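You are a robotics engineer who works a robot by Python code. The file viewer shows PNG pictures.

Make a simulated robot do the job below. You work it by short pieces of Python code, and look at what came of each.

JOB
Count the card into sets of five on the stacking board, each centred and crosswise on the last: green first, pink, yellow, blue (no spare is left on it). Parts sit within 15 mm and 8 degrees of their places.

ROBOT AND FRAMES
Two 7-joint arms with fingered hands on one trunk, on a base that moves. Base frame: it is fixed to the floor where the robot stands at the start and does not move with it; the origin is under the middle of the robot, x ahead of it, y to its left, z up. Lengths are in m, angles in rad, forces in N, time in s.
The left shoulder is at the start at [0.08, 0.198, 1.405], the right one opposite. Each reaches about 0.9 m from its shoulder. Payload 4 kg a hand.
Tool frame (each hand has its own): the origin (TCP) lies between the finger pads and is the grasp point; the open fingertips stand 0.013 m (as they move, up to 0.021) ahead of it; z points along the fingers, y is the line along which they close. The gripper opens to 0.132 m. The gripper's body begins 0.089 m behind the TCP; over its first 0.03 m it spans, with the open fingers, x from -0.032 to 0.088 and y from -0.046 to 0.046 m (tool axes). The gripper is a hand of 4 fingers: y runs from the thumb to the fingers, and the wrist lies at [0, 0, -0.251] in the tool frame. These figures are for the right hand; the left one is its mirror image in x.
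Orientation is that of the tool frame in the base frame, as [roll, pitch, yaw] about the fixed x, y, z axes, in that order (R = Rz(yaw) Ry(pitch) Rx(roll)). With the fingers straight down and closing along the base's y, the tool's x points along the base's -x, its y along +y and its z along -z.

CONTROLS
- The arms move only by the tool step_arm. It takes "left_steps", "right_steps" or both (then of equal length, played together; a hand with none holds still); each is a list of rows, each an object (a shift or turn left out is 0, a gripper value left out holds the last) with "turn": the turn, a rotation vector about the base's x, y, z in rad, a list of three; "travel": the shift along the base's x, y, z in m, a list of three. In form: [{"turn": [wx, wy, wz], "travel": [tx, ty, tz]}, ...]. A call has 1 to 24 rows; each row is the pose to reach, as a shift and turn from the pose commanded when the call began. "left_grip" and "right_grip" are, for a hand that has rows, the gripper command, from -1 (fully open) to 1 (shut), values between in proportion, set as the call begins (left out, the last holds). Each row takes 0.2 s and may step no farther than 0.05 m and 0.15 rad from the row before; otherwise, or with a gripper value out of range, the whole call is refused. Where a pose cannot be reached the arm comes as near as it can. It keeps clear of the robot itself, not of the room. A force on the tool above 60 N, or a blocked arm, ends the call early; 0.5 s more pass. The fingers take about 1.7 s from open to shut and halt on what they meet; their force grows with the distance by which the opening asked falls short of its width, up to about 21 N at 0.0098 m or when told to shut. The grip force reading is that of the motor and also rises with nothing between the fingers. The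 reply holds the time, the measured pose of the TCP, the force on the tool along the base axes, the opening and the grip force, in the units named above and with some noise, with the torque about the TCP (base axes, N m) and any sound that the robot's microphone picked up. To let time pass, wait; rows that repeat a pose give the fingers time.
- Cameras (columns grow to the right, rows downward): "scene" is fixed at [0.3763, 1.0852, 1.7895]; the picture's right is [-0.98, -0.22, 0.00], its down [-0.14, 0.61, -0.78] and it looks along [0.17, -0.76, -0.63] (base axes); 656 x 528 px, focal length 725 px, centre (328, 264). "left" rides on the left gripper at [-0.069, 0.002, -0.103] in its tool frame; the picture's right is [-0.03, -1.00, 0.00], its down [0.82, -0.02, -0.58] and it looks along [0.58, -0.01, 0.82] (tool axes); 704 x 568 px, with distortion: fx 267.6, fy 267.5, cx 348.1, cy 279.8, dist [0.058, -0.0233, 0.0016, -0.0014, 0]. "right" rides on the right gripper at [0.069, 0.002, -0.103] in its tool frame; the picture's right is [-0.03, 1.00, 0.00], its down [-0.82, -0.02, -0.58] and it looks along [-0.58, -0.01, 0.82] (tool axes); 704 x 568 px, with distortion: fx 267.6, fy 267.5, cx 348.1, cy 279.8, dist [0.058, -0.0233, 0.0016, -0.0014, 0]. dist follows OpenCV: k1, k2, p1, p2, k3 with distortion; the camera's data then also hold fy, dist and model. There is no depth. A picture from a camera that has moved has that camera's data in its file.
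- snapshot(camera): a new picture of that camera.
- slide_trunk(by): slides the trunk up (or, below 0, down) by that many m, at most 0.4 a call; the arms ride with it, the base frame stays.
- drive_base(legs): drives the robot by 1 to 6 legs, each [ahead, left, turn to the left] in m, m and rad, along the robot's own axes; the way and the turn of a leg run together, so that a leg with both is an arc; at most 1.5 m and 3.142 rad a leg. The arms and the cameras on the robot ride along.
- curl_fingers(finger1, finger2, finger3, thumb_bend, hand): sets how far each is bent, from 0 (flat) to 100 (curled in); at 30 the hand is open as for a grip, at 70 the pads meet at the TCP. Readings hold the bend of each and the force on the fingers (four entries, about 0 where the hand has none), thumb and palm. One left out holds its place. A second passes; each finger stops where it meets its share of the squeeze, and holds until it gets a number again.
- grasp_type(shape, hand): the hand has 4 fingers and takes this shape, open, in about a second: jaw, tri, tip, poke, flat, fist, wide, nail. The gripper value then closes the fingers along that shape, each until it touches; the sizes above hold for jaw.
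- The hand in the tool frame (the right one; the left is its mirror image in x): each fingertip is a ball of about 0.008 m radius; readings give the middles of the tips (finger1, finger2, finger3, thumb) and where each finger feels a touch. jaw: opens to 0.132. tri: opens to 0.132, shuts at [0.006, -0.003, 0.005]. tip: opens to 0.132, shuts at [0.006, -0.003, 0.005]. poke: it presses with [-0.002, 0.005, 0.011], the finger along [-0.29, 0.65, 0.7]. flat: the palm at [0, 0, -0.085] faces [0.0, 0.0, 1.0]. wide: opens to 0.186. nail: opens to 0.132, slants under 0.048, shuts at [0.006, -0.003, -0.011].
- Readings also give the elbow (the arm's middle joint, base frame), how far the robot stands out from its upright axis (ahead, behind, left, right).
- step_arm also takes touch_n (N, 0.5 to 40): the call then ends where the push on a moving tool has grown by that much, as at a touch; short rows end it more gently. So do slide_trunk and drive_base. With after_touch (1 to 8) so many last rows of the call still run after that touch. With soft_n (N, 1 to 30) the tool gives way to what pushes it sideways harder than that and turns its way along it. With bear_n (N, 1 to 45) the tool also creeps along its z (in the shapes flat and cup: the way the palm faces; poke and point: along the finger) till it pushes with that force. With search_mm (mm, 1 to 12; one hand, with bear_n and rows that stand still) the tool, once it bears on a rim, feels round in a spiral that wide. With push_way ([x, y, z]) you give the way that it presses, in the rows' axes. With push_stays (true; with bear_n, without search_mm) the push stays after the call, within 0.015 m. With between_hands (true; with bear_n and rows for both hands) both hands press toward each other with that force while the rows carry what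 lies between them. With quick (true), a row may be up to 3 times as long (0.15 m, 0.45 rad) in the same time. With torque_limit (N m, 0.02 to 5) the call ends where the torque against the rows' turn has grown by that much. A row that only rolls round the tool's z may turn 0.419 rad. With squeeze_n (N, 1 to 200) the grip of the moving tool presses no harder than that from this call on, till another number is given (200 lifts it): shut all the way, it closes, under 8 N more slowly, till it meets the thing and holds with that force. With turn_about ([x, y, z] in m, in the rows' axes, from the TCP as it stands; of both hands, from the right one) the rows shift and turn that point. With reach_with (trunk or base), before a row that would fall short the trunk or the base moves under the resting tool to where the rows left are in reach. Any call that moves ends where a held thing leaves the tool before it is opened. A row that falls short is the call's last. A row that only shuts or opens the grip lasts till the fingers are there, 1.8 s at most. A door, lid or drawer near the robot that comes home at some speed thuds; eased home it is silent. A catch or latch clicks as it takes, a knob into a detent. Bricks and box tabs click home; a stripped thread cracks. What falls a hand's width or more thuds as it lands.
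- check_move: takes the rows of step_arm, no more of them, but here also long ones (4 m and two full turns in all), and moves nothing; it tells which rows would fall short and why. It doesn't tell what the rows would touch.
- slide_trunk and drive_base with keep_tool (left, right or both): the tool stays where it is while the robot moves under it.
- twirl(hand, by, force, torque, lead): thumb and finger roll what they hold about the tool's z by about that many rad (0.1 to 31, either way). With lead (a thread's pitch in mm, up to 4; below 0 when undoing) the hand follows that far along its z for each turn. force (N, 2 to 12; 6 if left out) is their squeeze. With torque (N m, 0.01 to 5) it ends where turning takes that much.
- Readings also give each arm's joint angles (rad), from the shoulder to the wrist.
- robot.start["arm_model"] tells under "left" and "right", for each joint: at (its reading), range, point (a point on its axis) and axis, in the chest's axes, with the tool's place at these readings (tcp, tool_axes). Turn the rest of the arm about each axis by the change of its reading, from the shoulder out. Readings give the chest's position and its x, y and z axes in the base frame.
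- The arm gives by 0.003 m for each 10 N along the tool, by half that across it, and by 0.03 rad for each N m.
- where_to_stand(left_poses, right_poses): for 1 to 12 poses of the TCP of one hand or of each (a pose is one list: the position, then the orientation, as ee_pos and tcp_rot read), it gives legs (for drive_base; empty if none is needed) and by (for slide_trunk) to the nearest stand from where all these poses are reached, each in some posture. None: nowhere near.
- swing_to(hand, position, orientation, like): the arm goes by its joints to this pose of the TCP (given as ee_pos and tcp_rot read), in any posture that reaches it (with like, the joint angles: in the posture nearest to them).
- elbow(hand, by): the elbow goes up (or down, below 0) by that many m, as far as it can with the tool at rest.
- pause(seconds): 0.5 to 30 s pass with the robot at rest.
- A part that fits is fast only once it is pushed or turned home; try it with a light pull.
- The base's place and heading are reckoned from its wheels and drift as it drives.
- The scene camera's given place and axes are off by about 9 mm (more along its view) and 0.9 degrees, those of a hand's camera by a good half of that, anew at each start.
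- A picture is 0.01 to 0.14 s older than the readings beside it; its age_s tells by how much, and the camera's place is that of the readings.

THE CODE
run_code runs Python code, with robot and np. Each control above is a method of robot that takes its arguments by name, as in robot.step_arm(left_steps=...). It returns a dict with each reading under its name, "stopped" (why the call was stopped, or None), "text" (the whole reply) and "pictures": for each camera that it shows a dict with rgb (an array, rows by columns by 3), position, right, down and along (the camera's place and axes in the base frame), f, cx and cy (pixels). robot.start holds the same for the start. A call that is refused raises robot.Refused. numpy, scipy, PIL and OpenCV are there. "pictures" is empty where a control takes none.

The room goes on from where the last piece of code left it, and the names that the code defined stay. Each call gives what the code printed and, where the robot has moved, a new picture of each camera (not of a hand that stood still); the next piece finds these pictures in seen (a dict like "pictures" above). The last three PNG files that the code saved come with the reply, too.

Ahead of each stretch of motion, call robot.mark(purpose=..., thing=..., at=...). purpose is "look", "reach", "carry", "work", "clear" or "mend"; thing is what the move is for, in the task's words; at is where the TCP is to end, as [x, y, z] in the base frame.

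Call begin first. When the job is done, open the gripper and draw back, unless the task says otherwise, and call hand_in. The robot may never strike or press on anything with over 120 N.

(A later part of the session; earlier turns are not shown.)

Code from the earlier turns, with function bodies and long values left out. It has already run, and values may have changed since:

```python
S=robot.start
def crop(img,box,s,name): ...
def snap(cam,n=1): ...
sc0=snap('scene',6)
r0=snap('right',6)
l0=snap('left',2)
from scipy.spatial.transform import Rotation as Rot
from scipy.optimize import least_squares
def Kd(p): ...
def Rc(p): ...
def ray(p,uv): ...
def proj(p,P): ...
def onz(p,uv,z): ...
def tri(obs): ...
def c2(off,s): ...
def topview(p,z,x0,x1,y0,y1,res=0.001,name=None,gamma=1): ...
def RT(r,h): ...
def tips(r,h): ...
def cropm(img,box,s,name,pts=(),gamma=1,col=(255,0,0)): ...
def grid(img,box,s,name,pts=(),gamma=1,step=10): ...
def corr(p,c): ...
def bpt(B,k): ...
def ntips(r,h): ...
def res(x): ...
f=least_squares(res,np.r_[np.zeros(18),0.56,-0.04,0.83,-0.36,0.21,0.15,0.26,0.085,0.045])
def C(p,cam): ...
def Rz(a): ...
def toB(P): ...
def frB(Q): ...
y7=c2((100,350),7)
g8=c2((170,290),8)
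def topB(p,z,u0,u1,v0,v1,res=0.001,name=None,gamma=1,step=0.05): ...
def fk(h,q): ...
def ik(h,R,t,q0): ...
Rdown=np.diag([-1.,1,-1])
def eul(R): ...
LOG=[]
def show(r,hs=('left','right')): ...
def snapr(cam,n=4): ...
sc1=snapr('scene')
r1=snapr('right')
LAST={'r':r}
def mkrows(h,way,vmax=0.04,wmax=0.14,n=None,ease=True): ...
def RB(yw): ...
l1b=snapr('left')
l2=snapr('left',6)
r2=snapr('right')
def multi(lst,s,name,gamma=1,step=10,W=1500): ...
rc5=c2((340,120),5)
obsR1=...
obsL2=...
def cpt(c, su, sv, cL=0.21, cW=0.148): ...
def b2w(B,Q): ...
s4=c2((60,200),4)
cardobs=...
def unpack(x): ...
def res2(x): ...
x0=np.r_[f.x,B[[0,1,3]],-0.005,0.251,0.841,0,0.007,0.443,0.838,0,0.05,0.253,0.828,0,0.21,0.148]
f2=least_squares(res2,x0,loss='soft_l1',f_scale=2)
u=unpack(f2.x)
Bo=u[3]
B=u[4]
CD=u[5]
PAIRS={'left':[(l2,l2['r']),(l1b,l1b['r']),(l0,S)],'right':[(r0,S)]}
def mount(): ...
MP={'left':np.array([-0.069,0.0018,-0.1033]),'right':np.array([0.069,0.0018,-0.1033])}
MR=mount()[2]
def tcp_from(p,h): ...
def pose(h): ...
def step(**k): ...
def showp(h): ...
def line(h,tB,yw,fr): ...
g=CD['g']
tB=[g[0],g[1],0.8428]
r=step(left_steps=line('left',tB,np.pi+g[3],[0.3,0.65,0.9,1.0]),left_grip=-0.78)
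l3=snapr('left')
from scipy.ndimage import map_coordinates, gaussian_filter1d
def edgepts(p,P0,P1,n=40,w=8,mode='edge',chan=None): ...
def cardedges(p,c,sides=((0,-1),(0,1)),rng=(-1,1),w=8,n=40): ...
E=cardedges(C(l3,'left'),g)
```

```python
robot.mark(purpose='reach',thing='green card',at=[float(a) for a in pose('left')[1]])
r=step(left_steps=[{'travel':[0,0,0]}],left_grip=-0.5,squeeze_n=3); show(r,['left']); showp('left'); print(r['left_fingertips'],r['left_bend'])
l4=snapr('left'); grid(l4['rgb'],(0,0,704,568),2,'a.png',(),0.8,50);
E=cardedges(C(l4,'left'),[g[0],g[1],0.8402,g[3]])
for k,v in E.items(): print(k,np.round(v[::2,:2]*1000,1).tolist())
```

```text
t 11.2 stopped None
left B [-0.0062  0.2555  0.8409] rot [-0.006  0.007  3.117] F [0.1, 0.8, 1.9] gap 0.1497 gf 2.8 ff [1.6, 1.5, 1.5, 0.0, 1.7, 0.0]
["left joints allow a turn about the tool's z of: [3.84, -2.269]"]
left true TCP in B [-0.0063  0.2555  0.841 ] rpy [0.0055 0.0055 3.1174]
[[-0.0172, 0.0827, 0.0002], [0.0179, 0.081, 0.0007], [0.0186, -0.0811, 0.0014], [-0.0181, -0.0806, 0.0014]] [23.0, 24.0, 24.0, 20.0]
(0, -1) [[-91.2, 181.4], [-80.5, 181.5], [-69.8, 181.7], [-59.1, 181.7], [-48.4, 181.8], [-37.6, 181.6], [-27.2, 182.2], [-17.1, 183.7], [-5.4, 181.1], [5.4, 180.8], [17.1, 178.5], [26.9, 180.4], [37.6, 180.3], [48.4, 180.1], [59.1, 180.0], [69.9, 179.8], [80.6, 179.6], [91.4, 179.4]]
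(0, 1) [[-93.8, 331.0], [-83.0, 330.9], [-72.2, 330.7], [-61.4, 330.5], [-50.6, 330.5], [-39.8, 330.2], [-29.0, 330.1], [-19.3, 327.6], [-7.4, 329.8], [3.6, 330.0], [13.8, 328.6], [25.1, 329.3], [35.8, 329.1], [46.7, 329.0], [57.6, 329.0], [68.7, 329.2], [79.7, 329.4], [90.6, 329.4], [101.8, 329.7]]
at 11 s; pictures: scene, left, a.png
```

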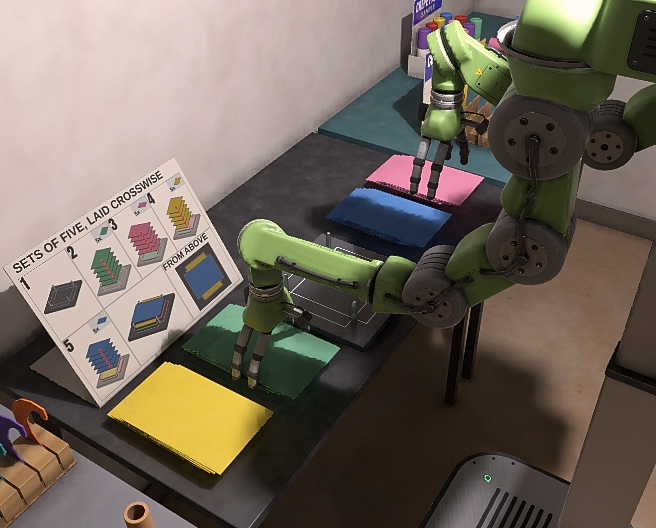

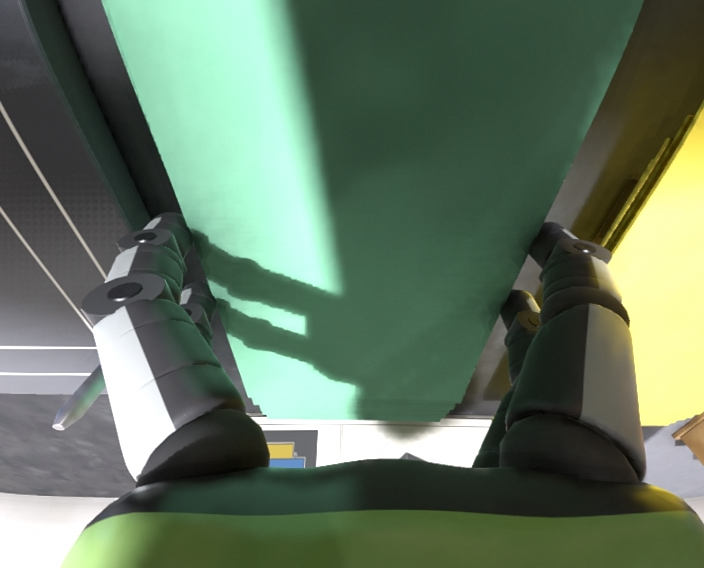

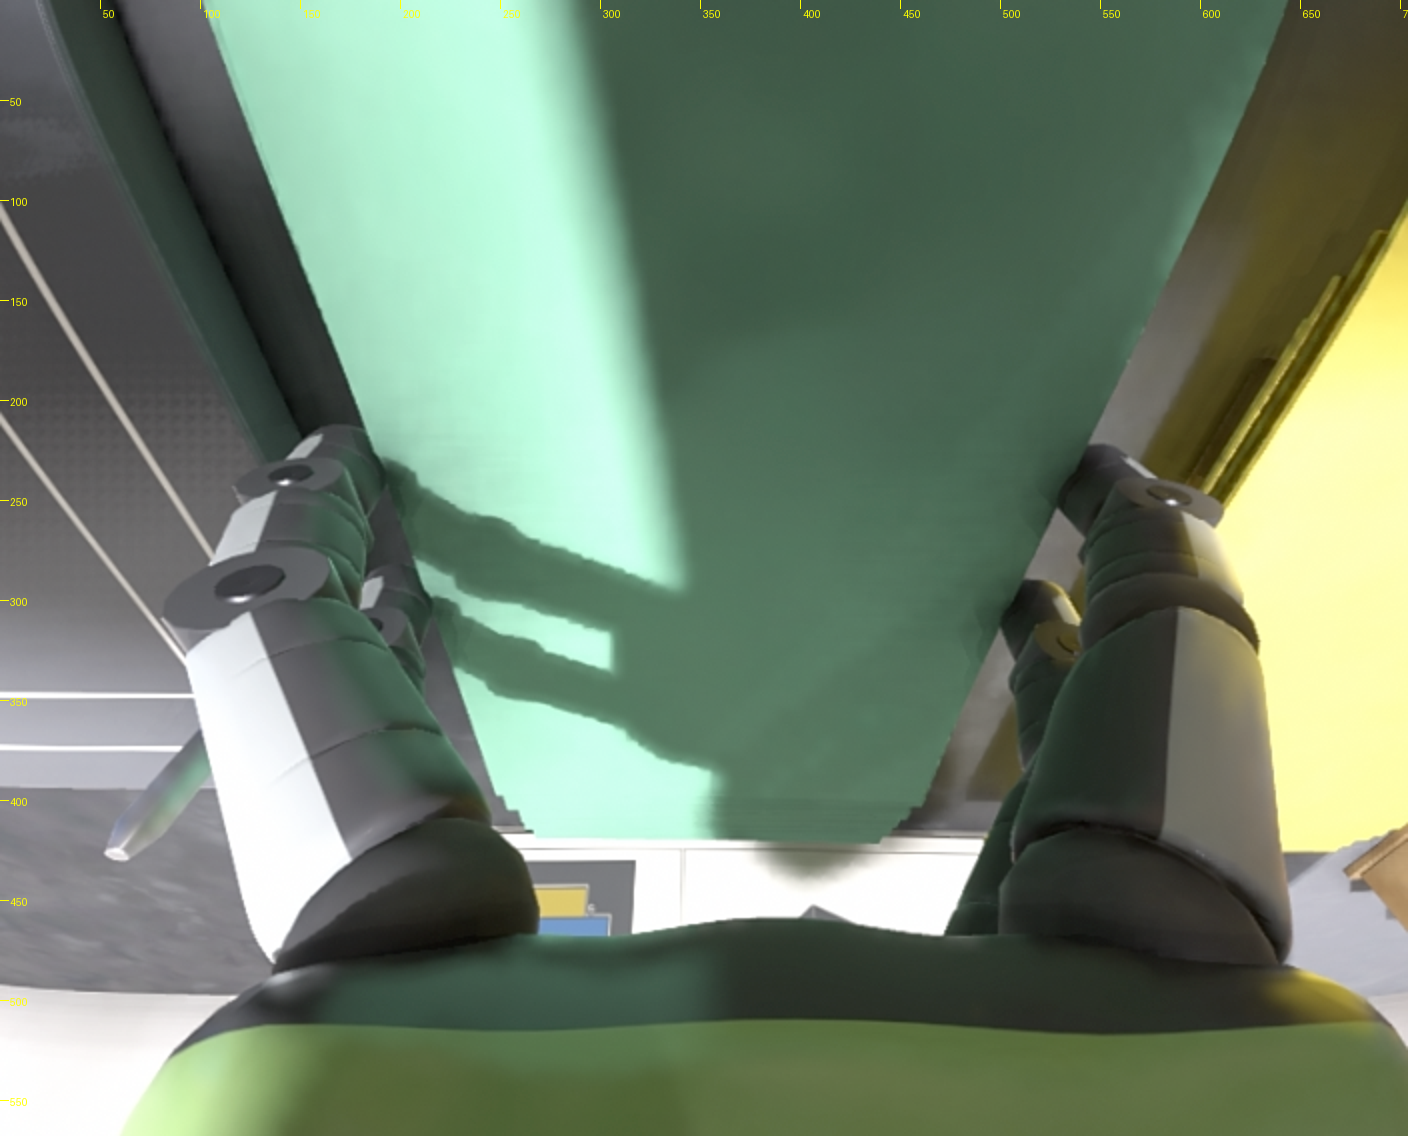

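```python
robot.mark(purpose='carry',thing='green card',at=[float(a) for a in frB([0,0,0.82])])
r=step(left_steps=[{'travel':[0,0,z]} for z in (0.002,0.006,0.012,0.018)]); show(r,['left']); showp('left'); print(r['left_fingertips'],r['left_bend'])
l5=snapr('left'); sc5=snapr('scene',6); r5=snapr('right',6)
grid(sc5['rgb'],(170,280,360,420),7,'a.png',(),0.7); grid(r5['rgb'],(560,130,704,350),6,'b.png',(),1); grid(l5['rgb'],(220,340,490,430),5,'c.png',(),1);
```

```text
t 12.2 stopped None
left B [-0.0067  0.2557  0.8602] rot [-0.012  0.009  3.117] F [-0.2, 0.6, -1.0] gap 0.1492 gf 2.7 ff [1.5, 1.5, 1.5, 0.1, 1.6, 0.0]
["left joints allow a turn about the tool's z of: [3.84, -2.269]"]
left true TCP in B [-0.0072  0.2546  0.8615] rpy [0.0047 0.0079 3.1157]
[[-0.0175, 0.0805, 0.0011], [0.0179, 0.081, 0.0007], [0.0186, -0.0811, 0.0014], [-0.0179, -0.0796, 0.0024]] [24.0, 24.0, 24.0, 20.0]
at 12 s; pictures: scene, left, a.png, b.png, c.png
```

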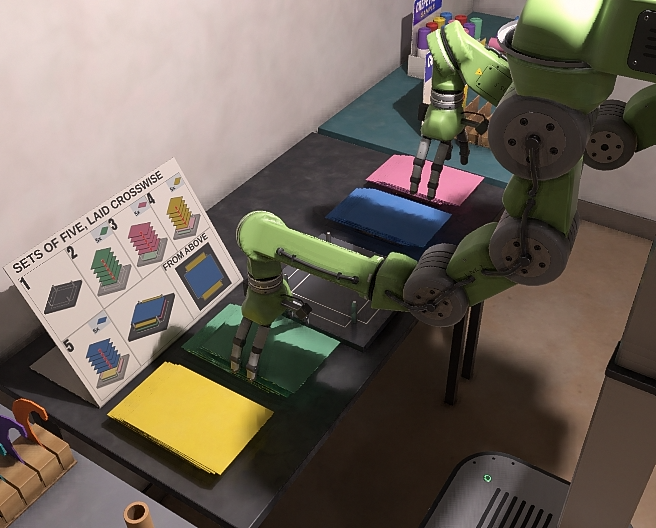

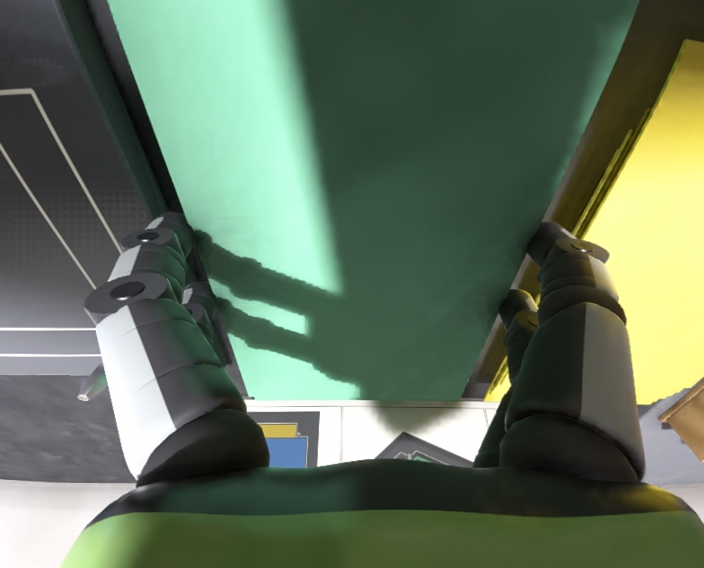

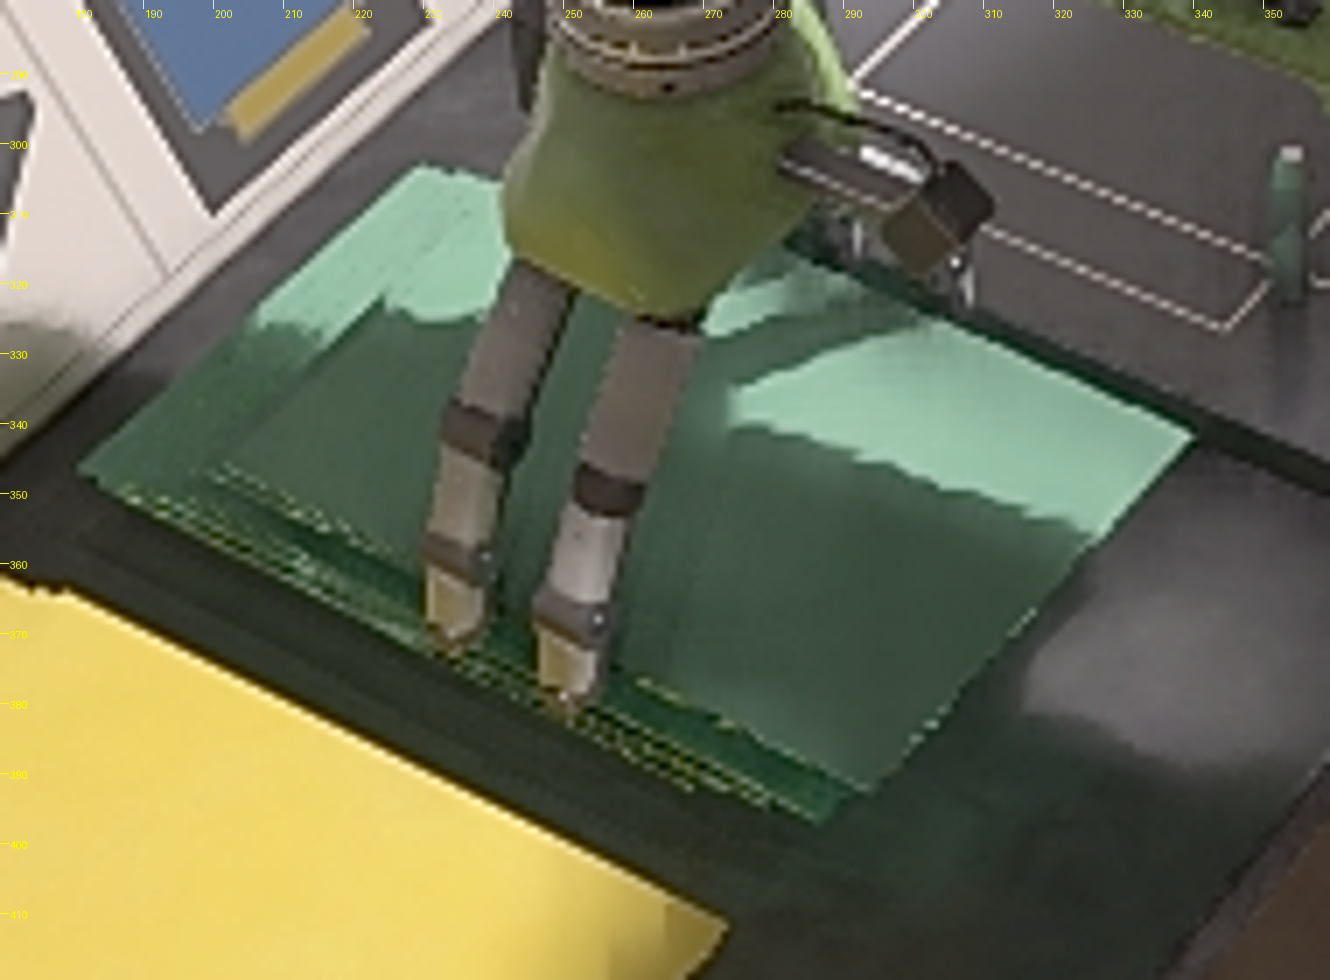

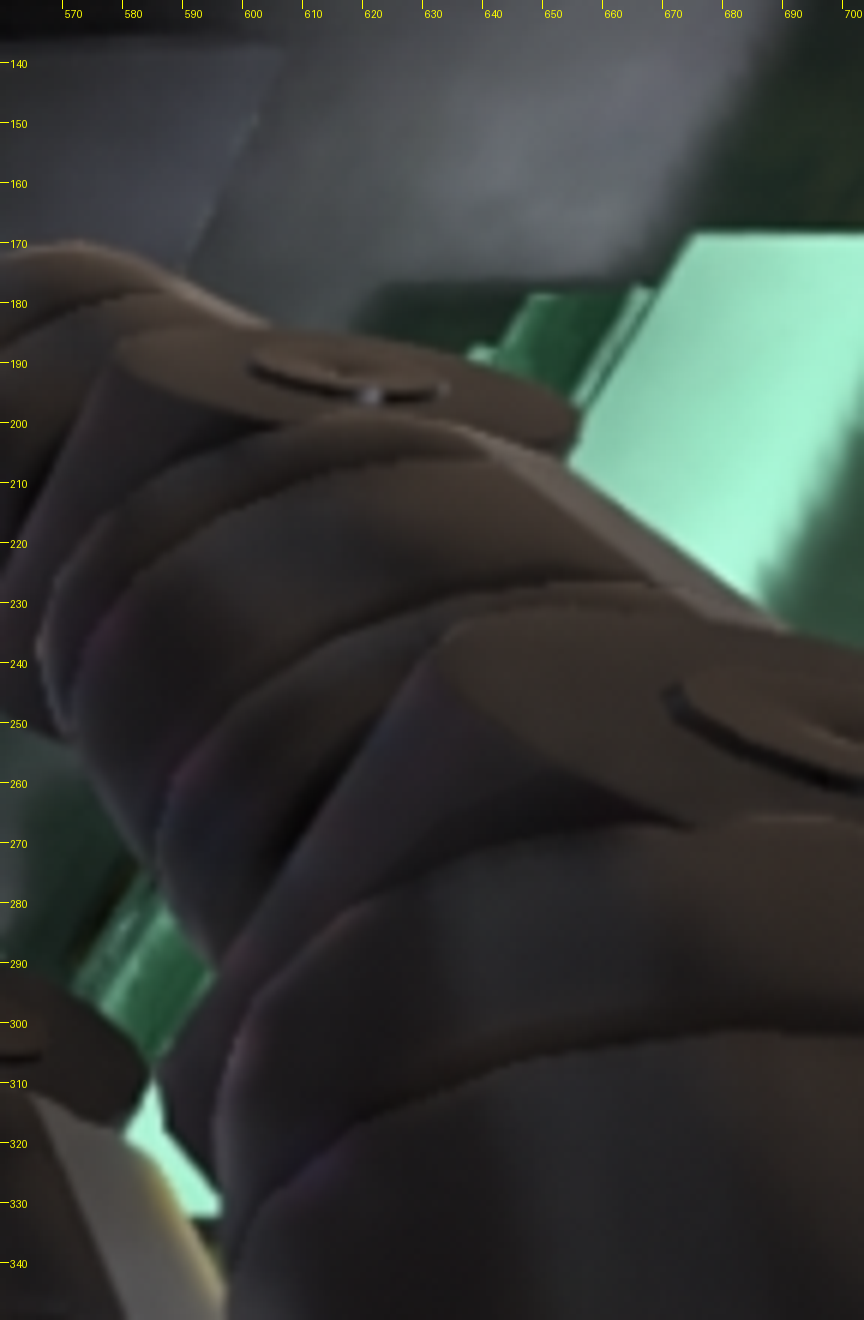

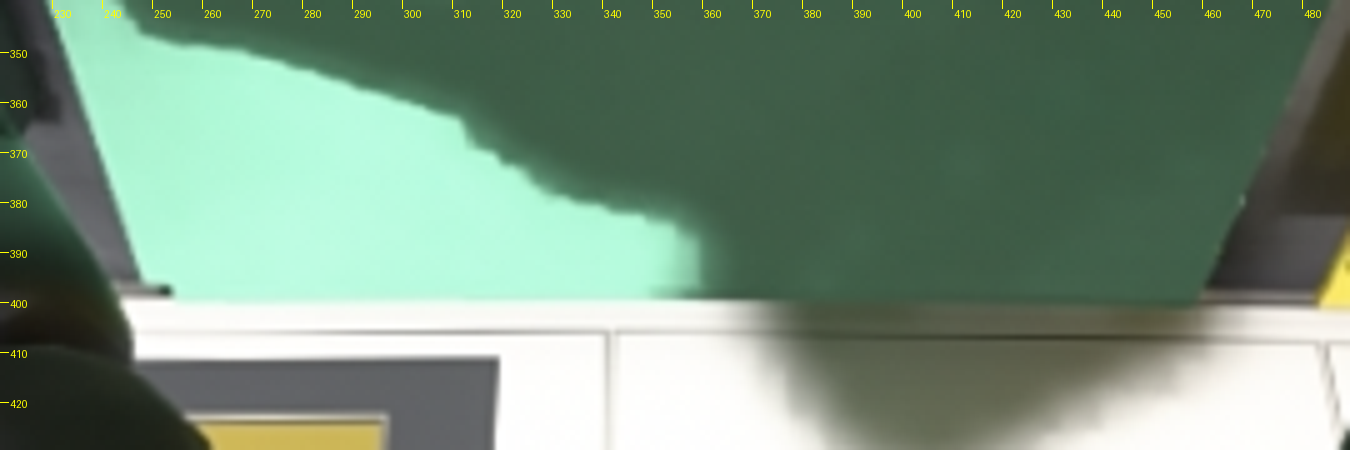

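```python
scC=C(sc5,'scene')
def toBo(P): return (np.array(P)-[Bo[0],Bo[1],0])@Rz(Bo[3])
for z in (0.8404,0.8388,0.8372): print(z,toB(onz(C(r5,'right'),(647.5,178.5),z)),toB(onz(C(r5,'right'),(638,188),z-.003)),toBo(onz(scC,(286.5,397),z)))
print('orig',toB(onz(C(r2,'right'),(661,163),0.8404)),toBo(onz(scC,s4(937,797),0.8404)))
print('held',toB(onz(C(r5,'right'),(675,168.5),0.8605)),toB(onz(C(r5,'right'),(665,177),0.859)))
multi([(r2['rgb'],(610,140,704,220)),(r5['rgb'],(610,140,704,220)),(sc1['rgb'],(250,365,320,410)),(sc5['rgb'],(250,365,320,410))],8,'a.png',0.7,W=1520)
grid(l3['rgb'],(560,90,704,260),7,'b.png',(),0.7);
```

```text
0.8404 [-0.0964  0.1779  0.8404] [-0.0852  0.1766  0.8374] [-0.0946  0.3323  0.8404]
0.8388 [-0.0959  0.1795  0.8388] [-0.0847  0.1782  0.8358] [-0.0937  0.3312  0.8388]
0.8372 [-0.0954  0.1812  0.8372] [-0.0842  0.1799  0.8342] [-0.0928  0.3301  0.8372]
orig [-0.1122  0.1829  0.8404] [-0.1079  0.329   0.8404]
held [-0.112   0.179   0.8605] [-0.1033  0.1756  0.859 ]
at 12 s; pictures: a.png, b.png
```

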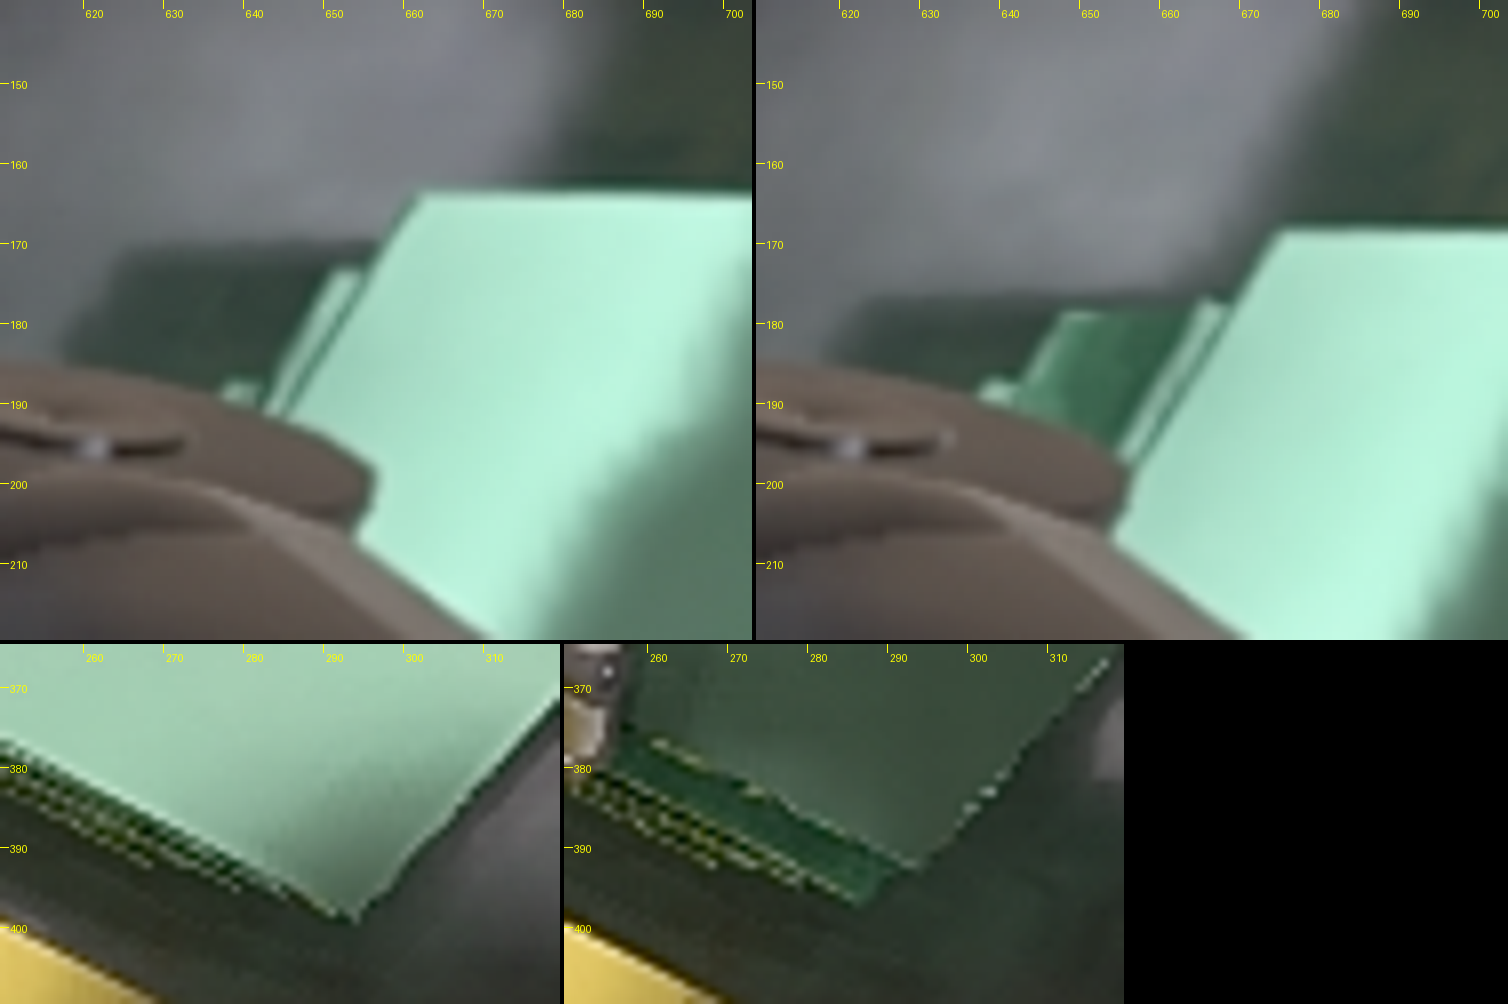

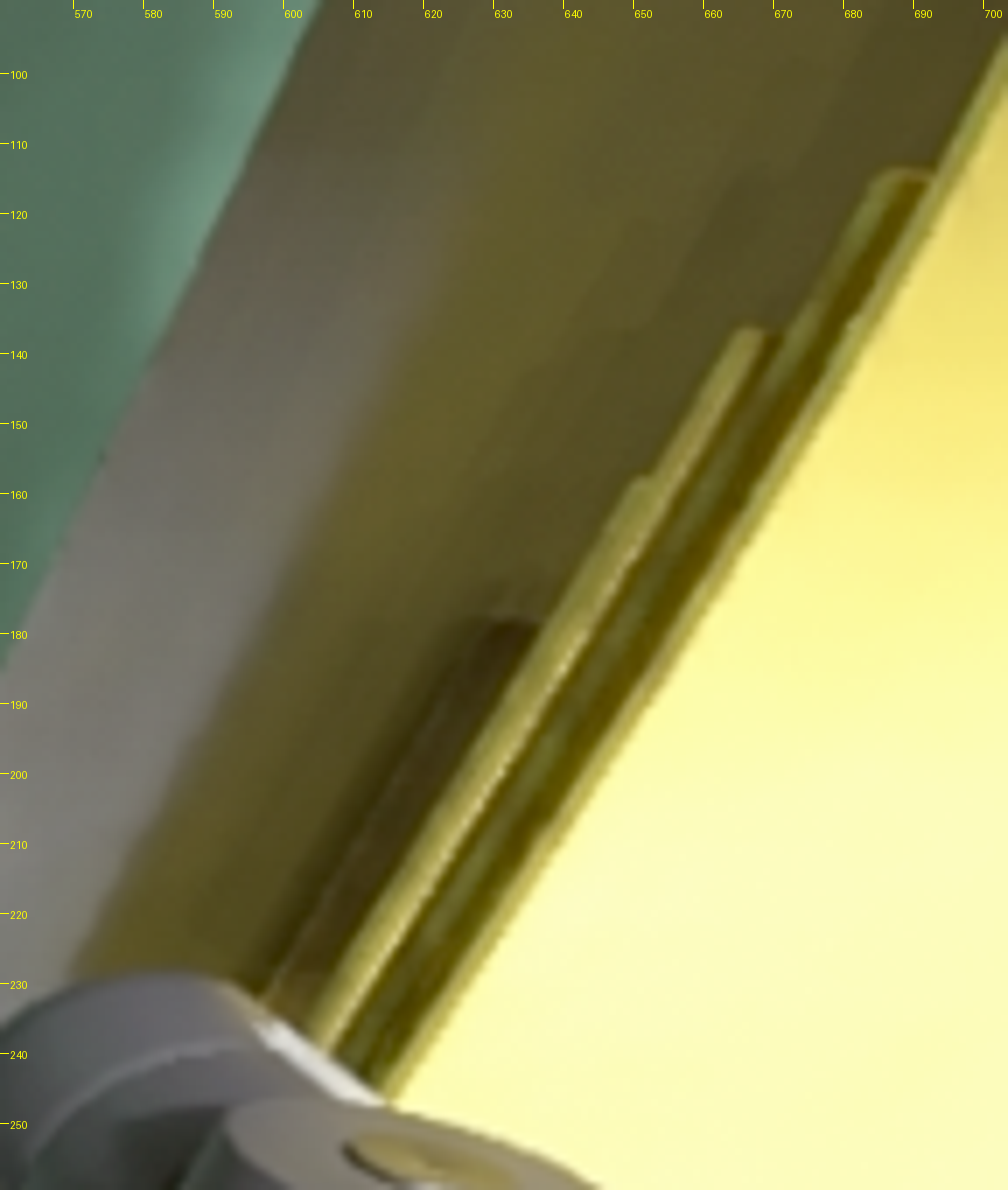

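```python
from scipy.interpolate import PchipInterpolator
CMD={'left':(Rz(B[3])@Rot.from_euler('xyz',[0.004,0.005,3.117]).as_matrix()@Rdown,frB([-0.0066,0.2552,0.8602]))}
def rows_to(h,pts):
    """pts: list of (posB, yawB or None)"""
    R0,t0=CMD[h]; out=[]
    for p,Rm in pts: out.append({'travel':[float(a) for a in frB(p)-t0],'turn':[float(a) for a in Rot.from_matrix(Rm@R0.T).as_rotvec()]})
    return out
def go(paths,**k):
    a={h+'_steps':rows_to(h,p) for h,p in paths.items()}; r=step(**a,**k)
    for h,p in paths.items():
        CMD[h]=(p[-1][1],frB(p[-1][0])) if r['stopped'] is None else pose(h)
    return r
def sm(s): s=np.clip(s,0,1); return s*s*(3-2*s)
def slerp(R0,R1,s): return Rot.from_rotvec(Rot.from_matrix(R1@R0.T).as_rotvec()*s).as_matrix()@R0
def arc(h,tB,yw,ztop,n,up=0.3,down=0.0,xy0=0.0,xy1=1.0,rot0=None,rot1=None):
    R0,t0=CMD[h]; a=toB(t0); b=np.array(tB,float); R1=RB(yw); pts=[]
    rot0=xy0 if rot0 is None else rot0; rot1=xy1 if rot1 is None else rot1
    for i in range(1,n+1):
        s=i/n; e=sm((s-xy0)/(xy1-xy0)); p=a+(b-a)*e
        z=a[2]+(ztop-a[2])*sm(s/up) if up>0 else ztop
        if down>0: z+=(b[2]-ztop)*sm((s-(1-down))/down)
        p[2]=z; pts.append((p,slerp(R0,R1,sm((s-rot0)/(rot1-rot0)))))
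    return pts
p=arc('left',[-0.004,0,0.882],np.pi-0.012,0.895,10,up=0.3,down=0.3); print(np.array([a for a,b in p]))
r=go({'left':p}); show(r,['left']); showp('left'); print(r['left_fingertips'])
l6=snapr('left'); r6=snapr('right',6); sc6=snapr('scene')
grid(r6['rgb'],(340,120,620,350),5,'a.png',(),0.7,20); grid(l6['rgb'],(0,0,704,568),2,'b.png',(),0.8,50);
```

```text
[[-0.0065  0.2481  0.8692]
 [-0.0063  0.2287  0.886 ]
 [-0.006   0.2001  0.895 ]
 [-0.0057  0.1654  0.895 ]
 [-0.0053  0.1276  0.895 ]
 [-0.0049  0.0898  0.895 ]
 [-0.0046  0.0551  0.895 ]
 [-0.0043  0.0265  0.8916]
 [-0.0041  0.0071  0.8854]
 [-0.004   0.      0.882 ]]
t 15.4 stopped None
left B [-0.0042  0.0009  0.8823] rot [ 0.005 -0.006  3.126] F [0.6, -1.0, 0.2] gap 0.1491 gf 3.3 ff [1.3, 1.4, 1.3, 0.0, 1.9, 0.1]
["left joints allow a turn about the tool's z of: [4.363, -1.745]"]
left true TCP in B [-0.0037  0.0011  0.8809] rpy [-0.0029 -0.0042  3.1261]
[[-0.0175, 0.0805, 0.0011], [0.0179, 0.081, 0.0007], [0.0186, -0.0811, 0.0014], [-0.0179, -0.0796, 0.0024]]
at 15 s; pictures: scene, left, a.png, b.png
```

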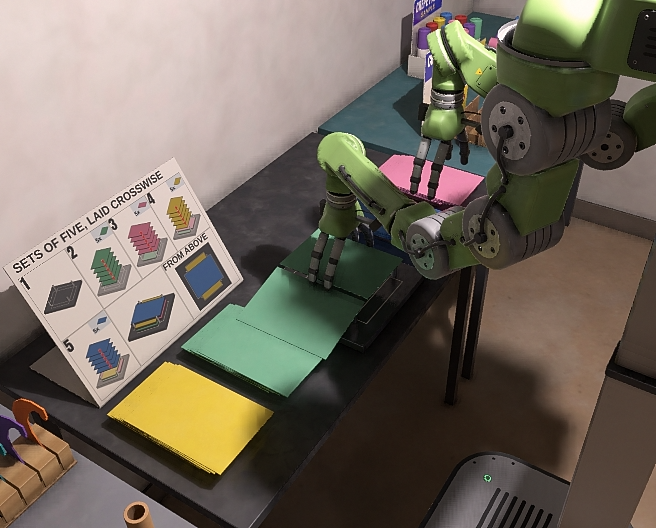

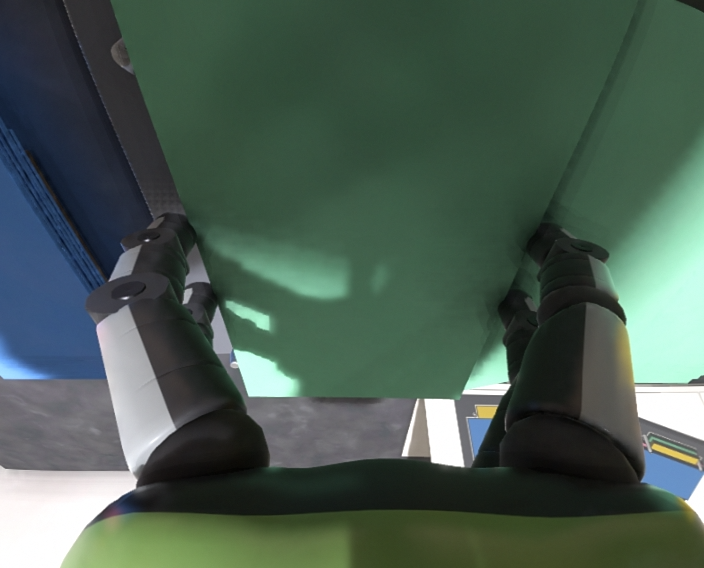

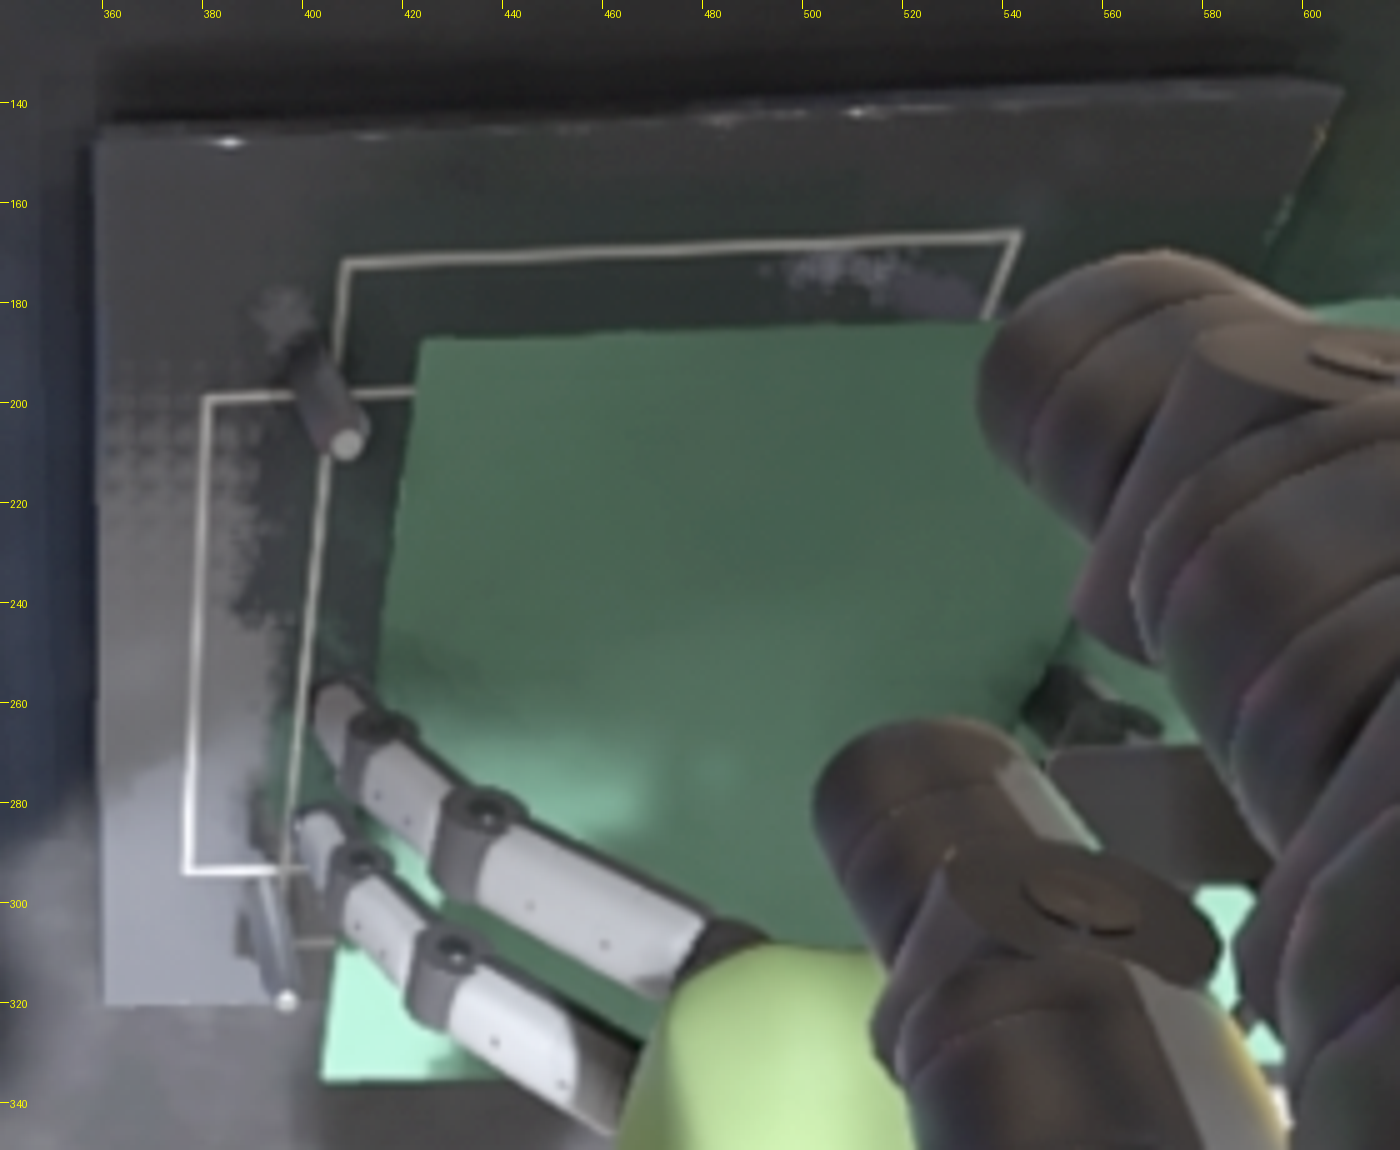

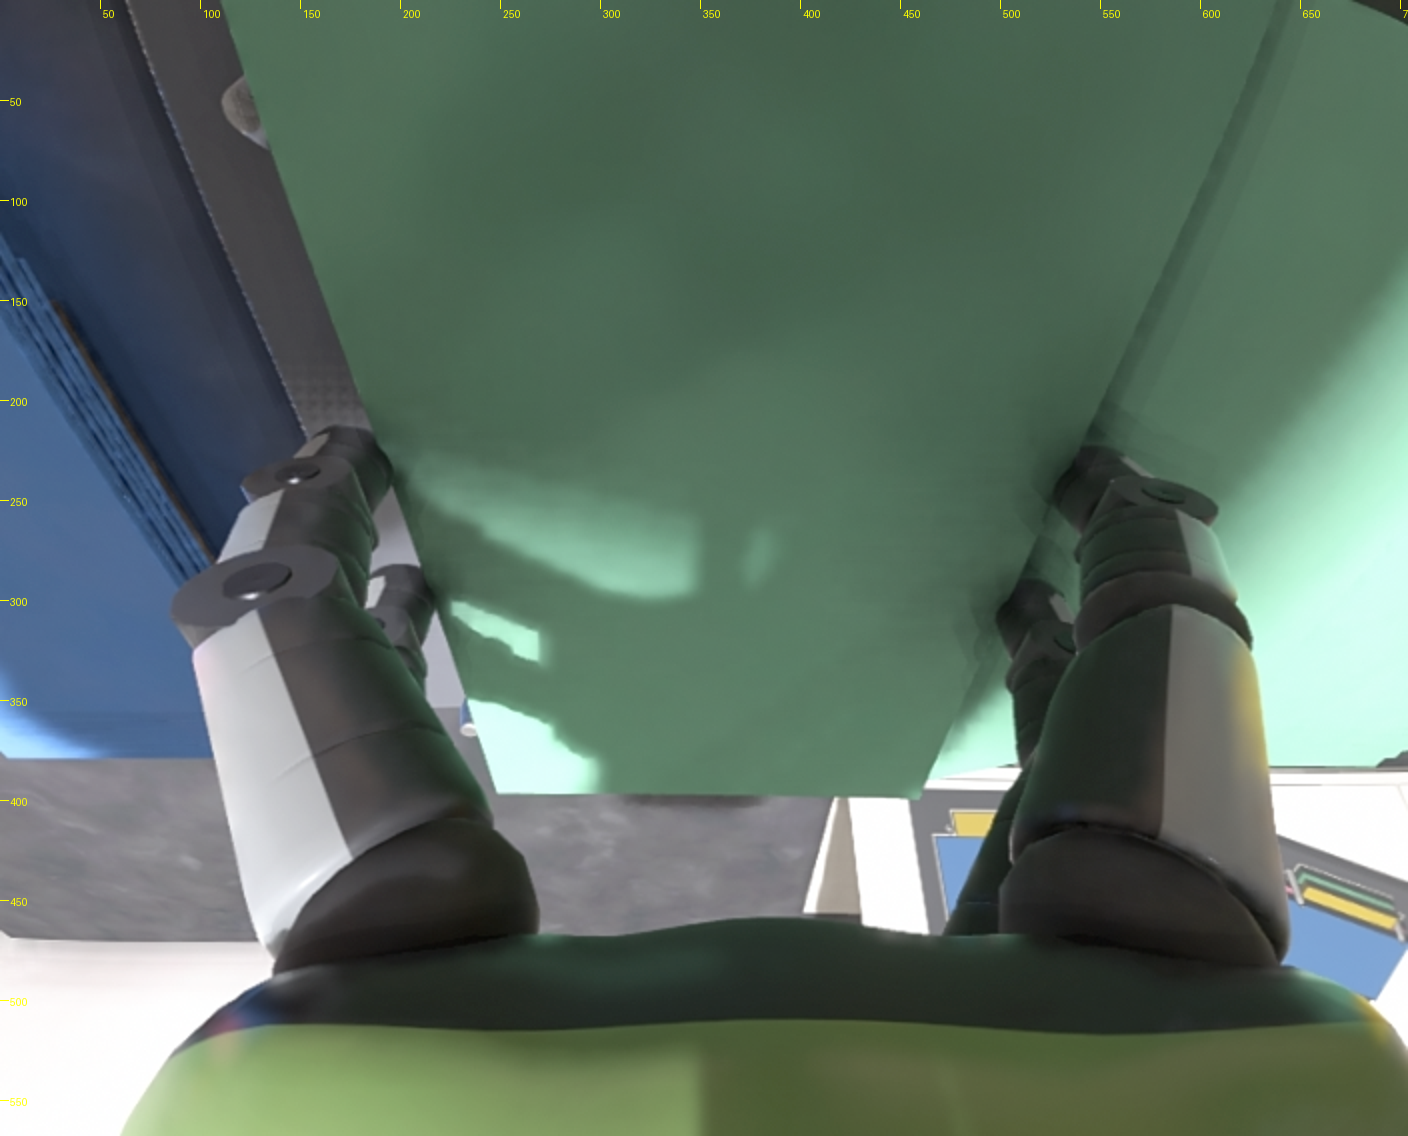

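```python
sc6=snapr('scene',8)
grid(sc6['rgb'],(170,220,420,410),6,'a.png',(),0.7)
grid(l6['rgb'],(440,0,704,420),3,'b.png',(),0.7,20);grid(r6['rgb'],(560,130,704,350),6,'c.png',(),0.8);
```

```text
at 15 s; pictures: a.png, b.png, c.png
```

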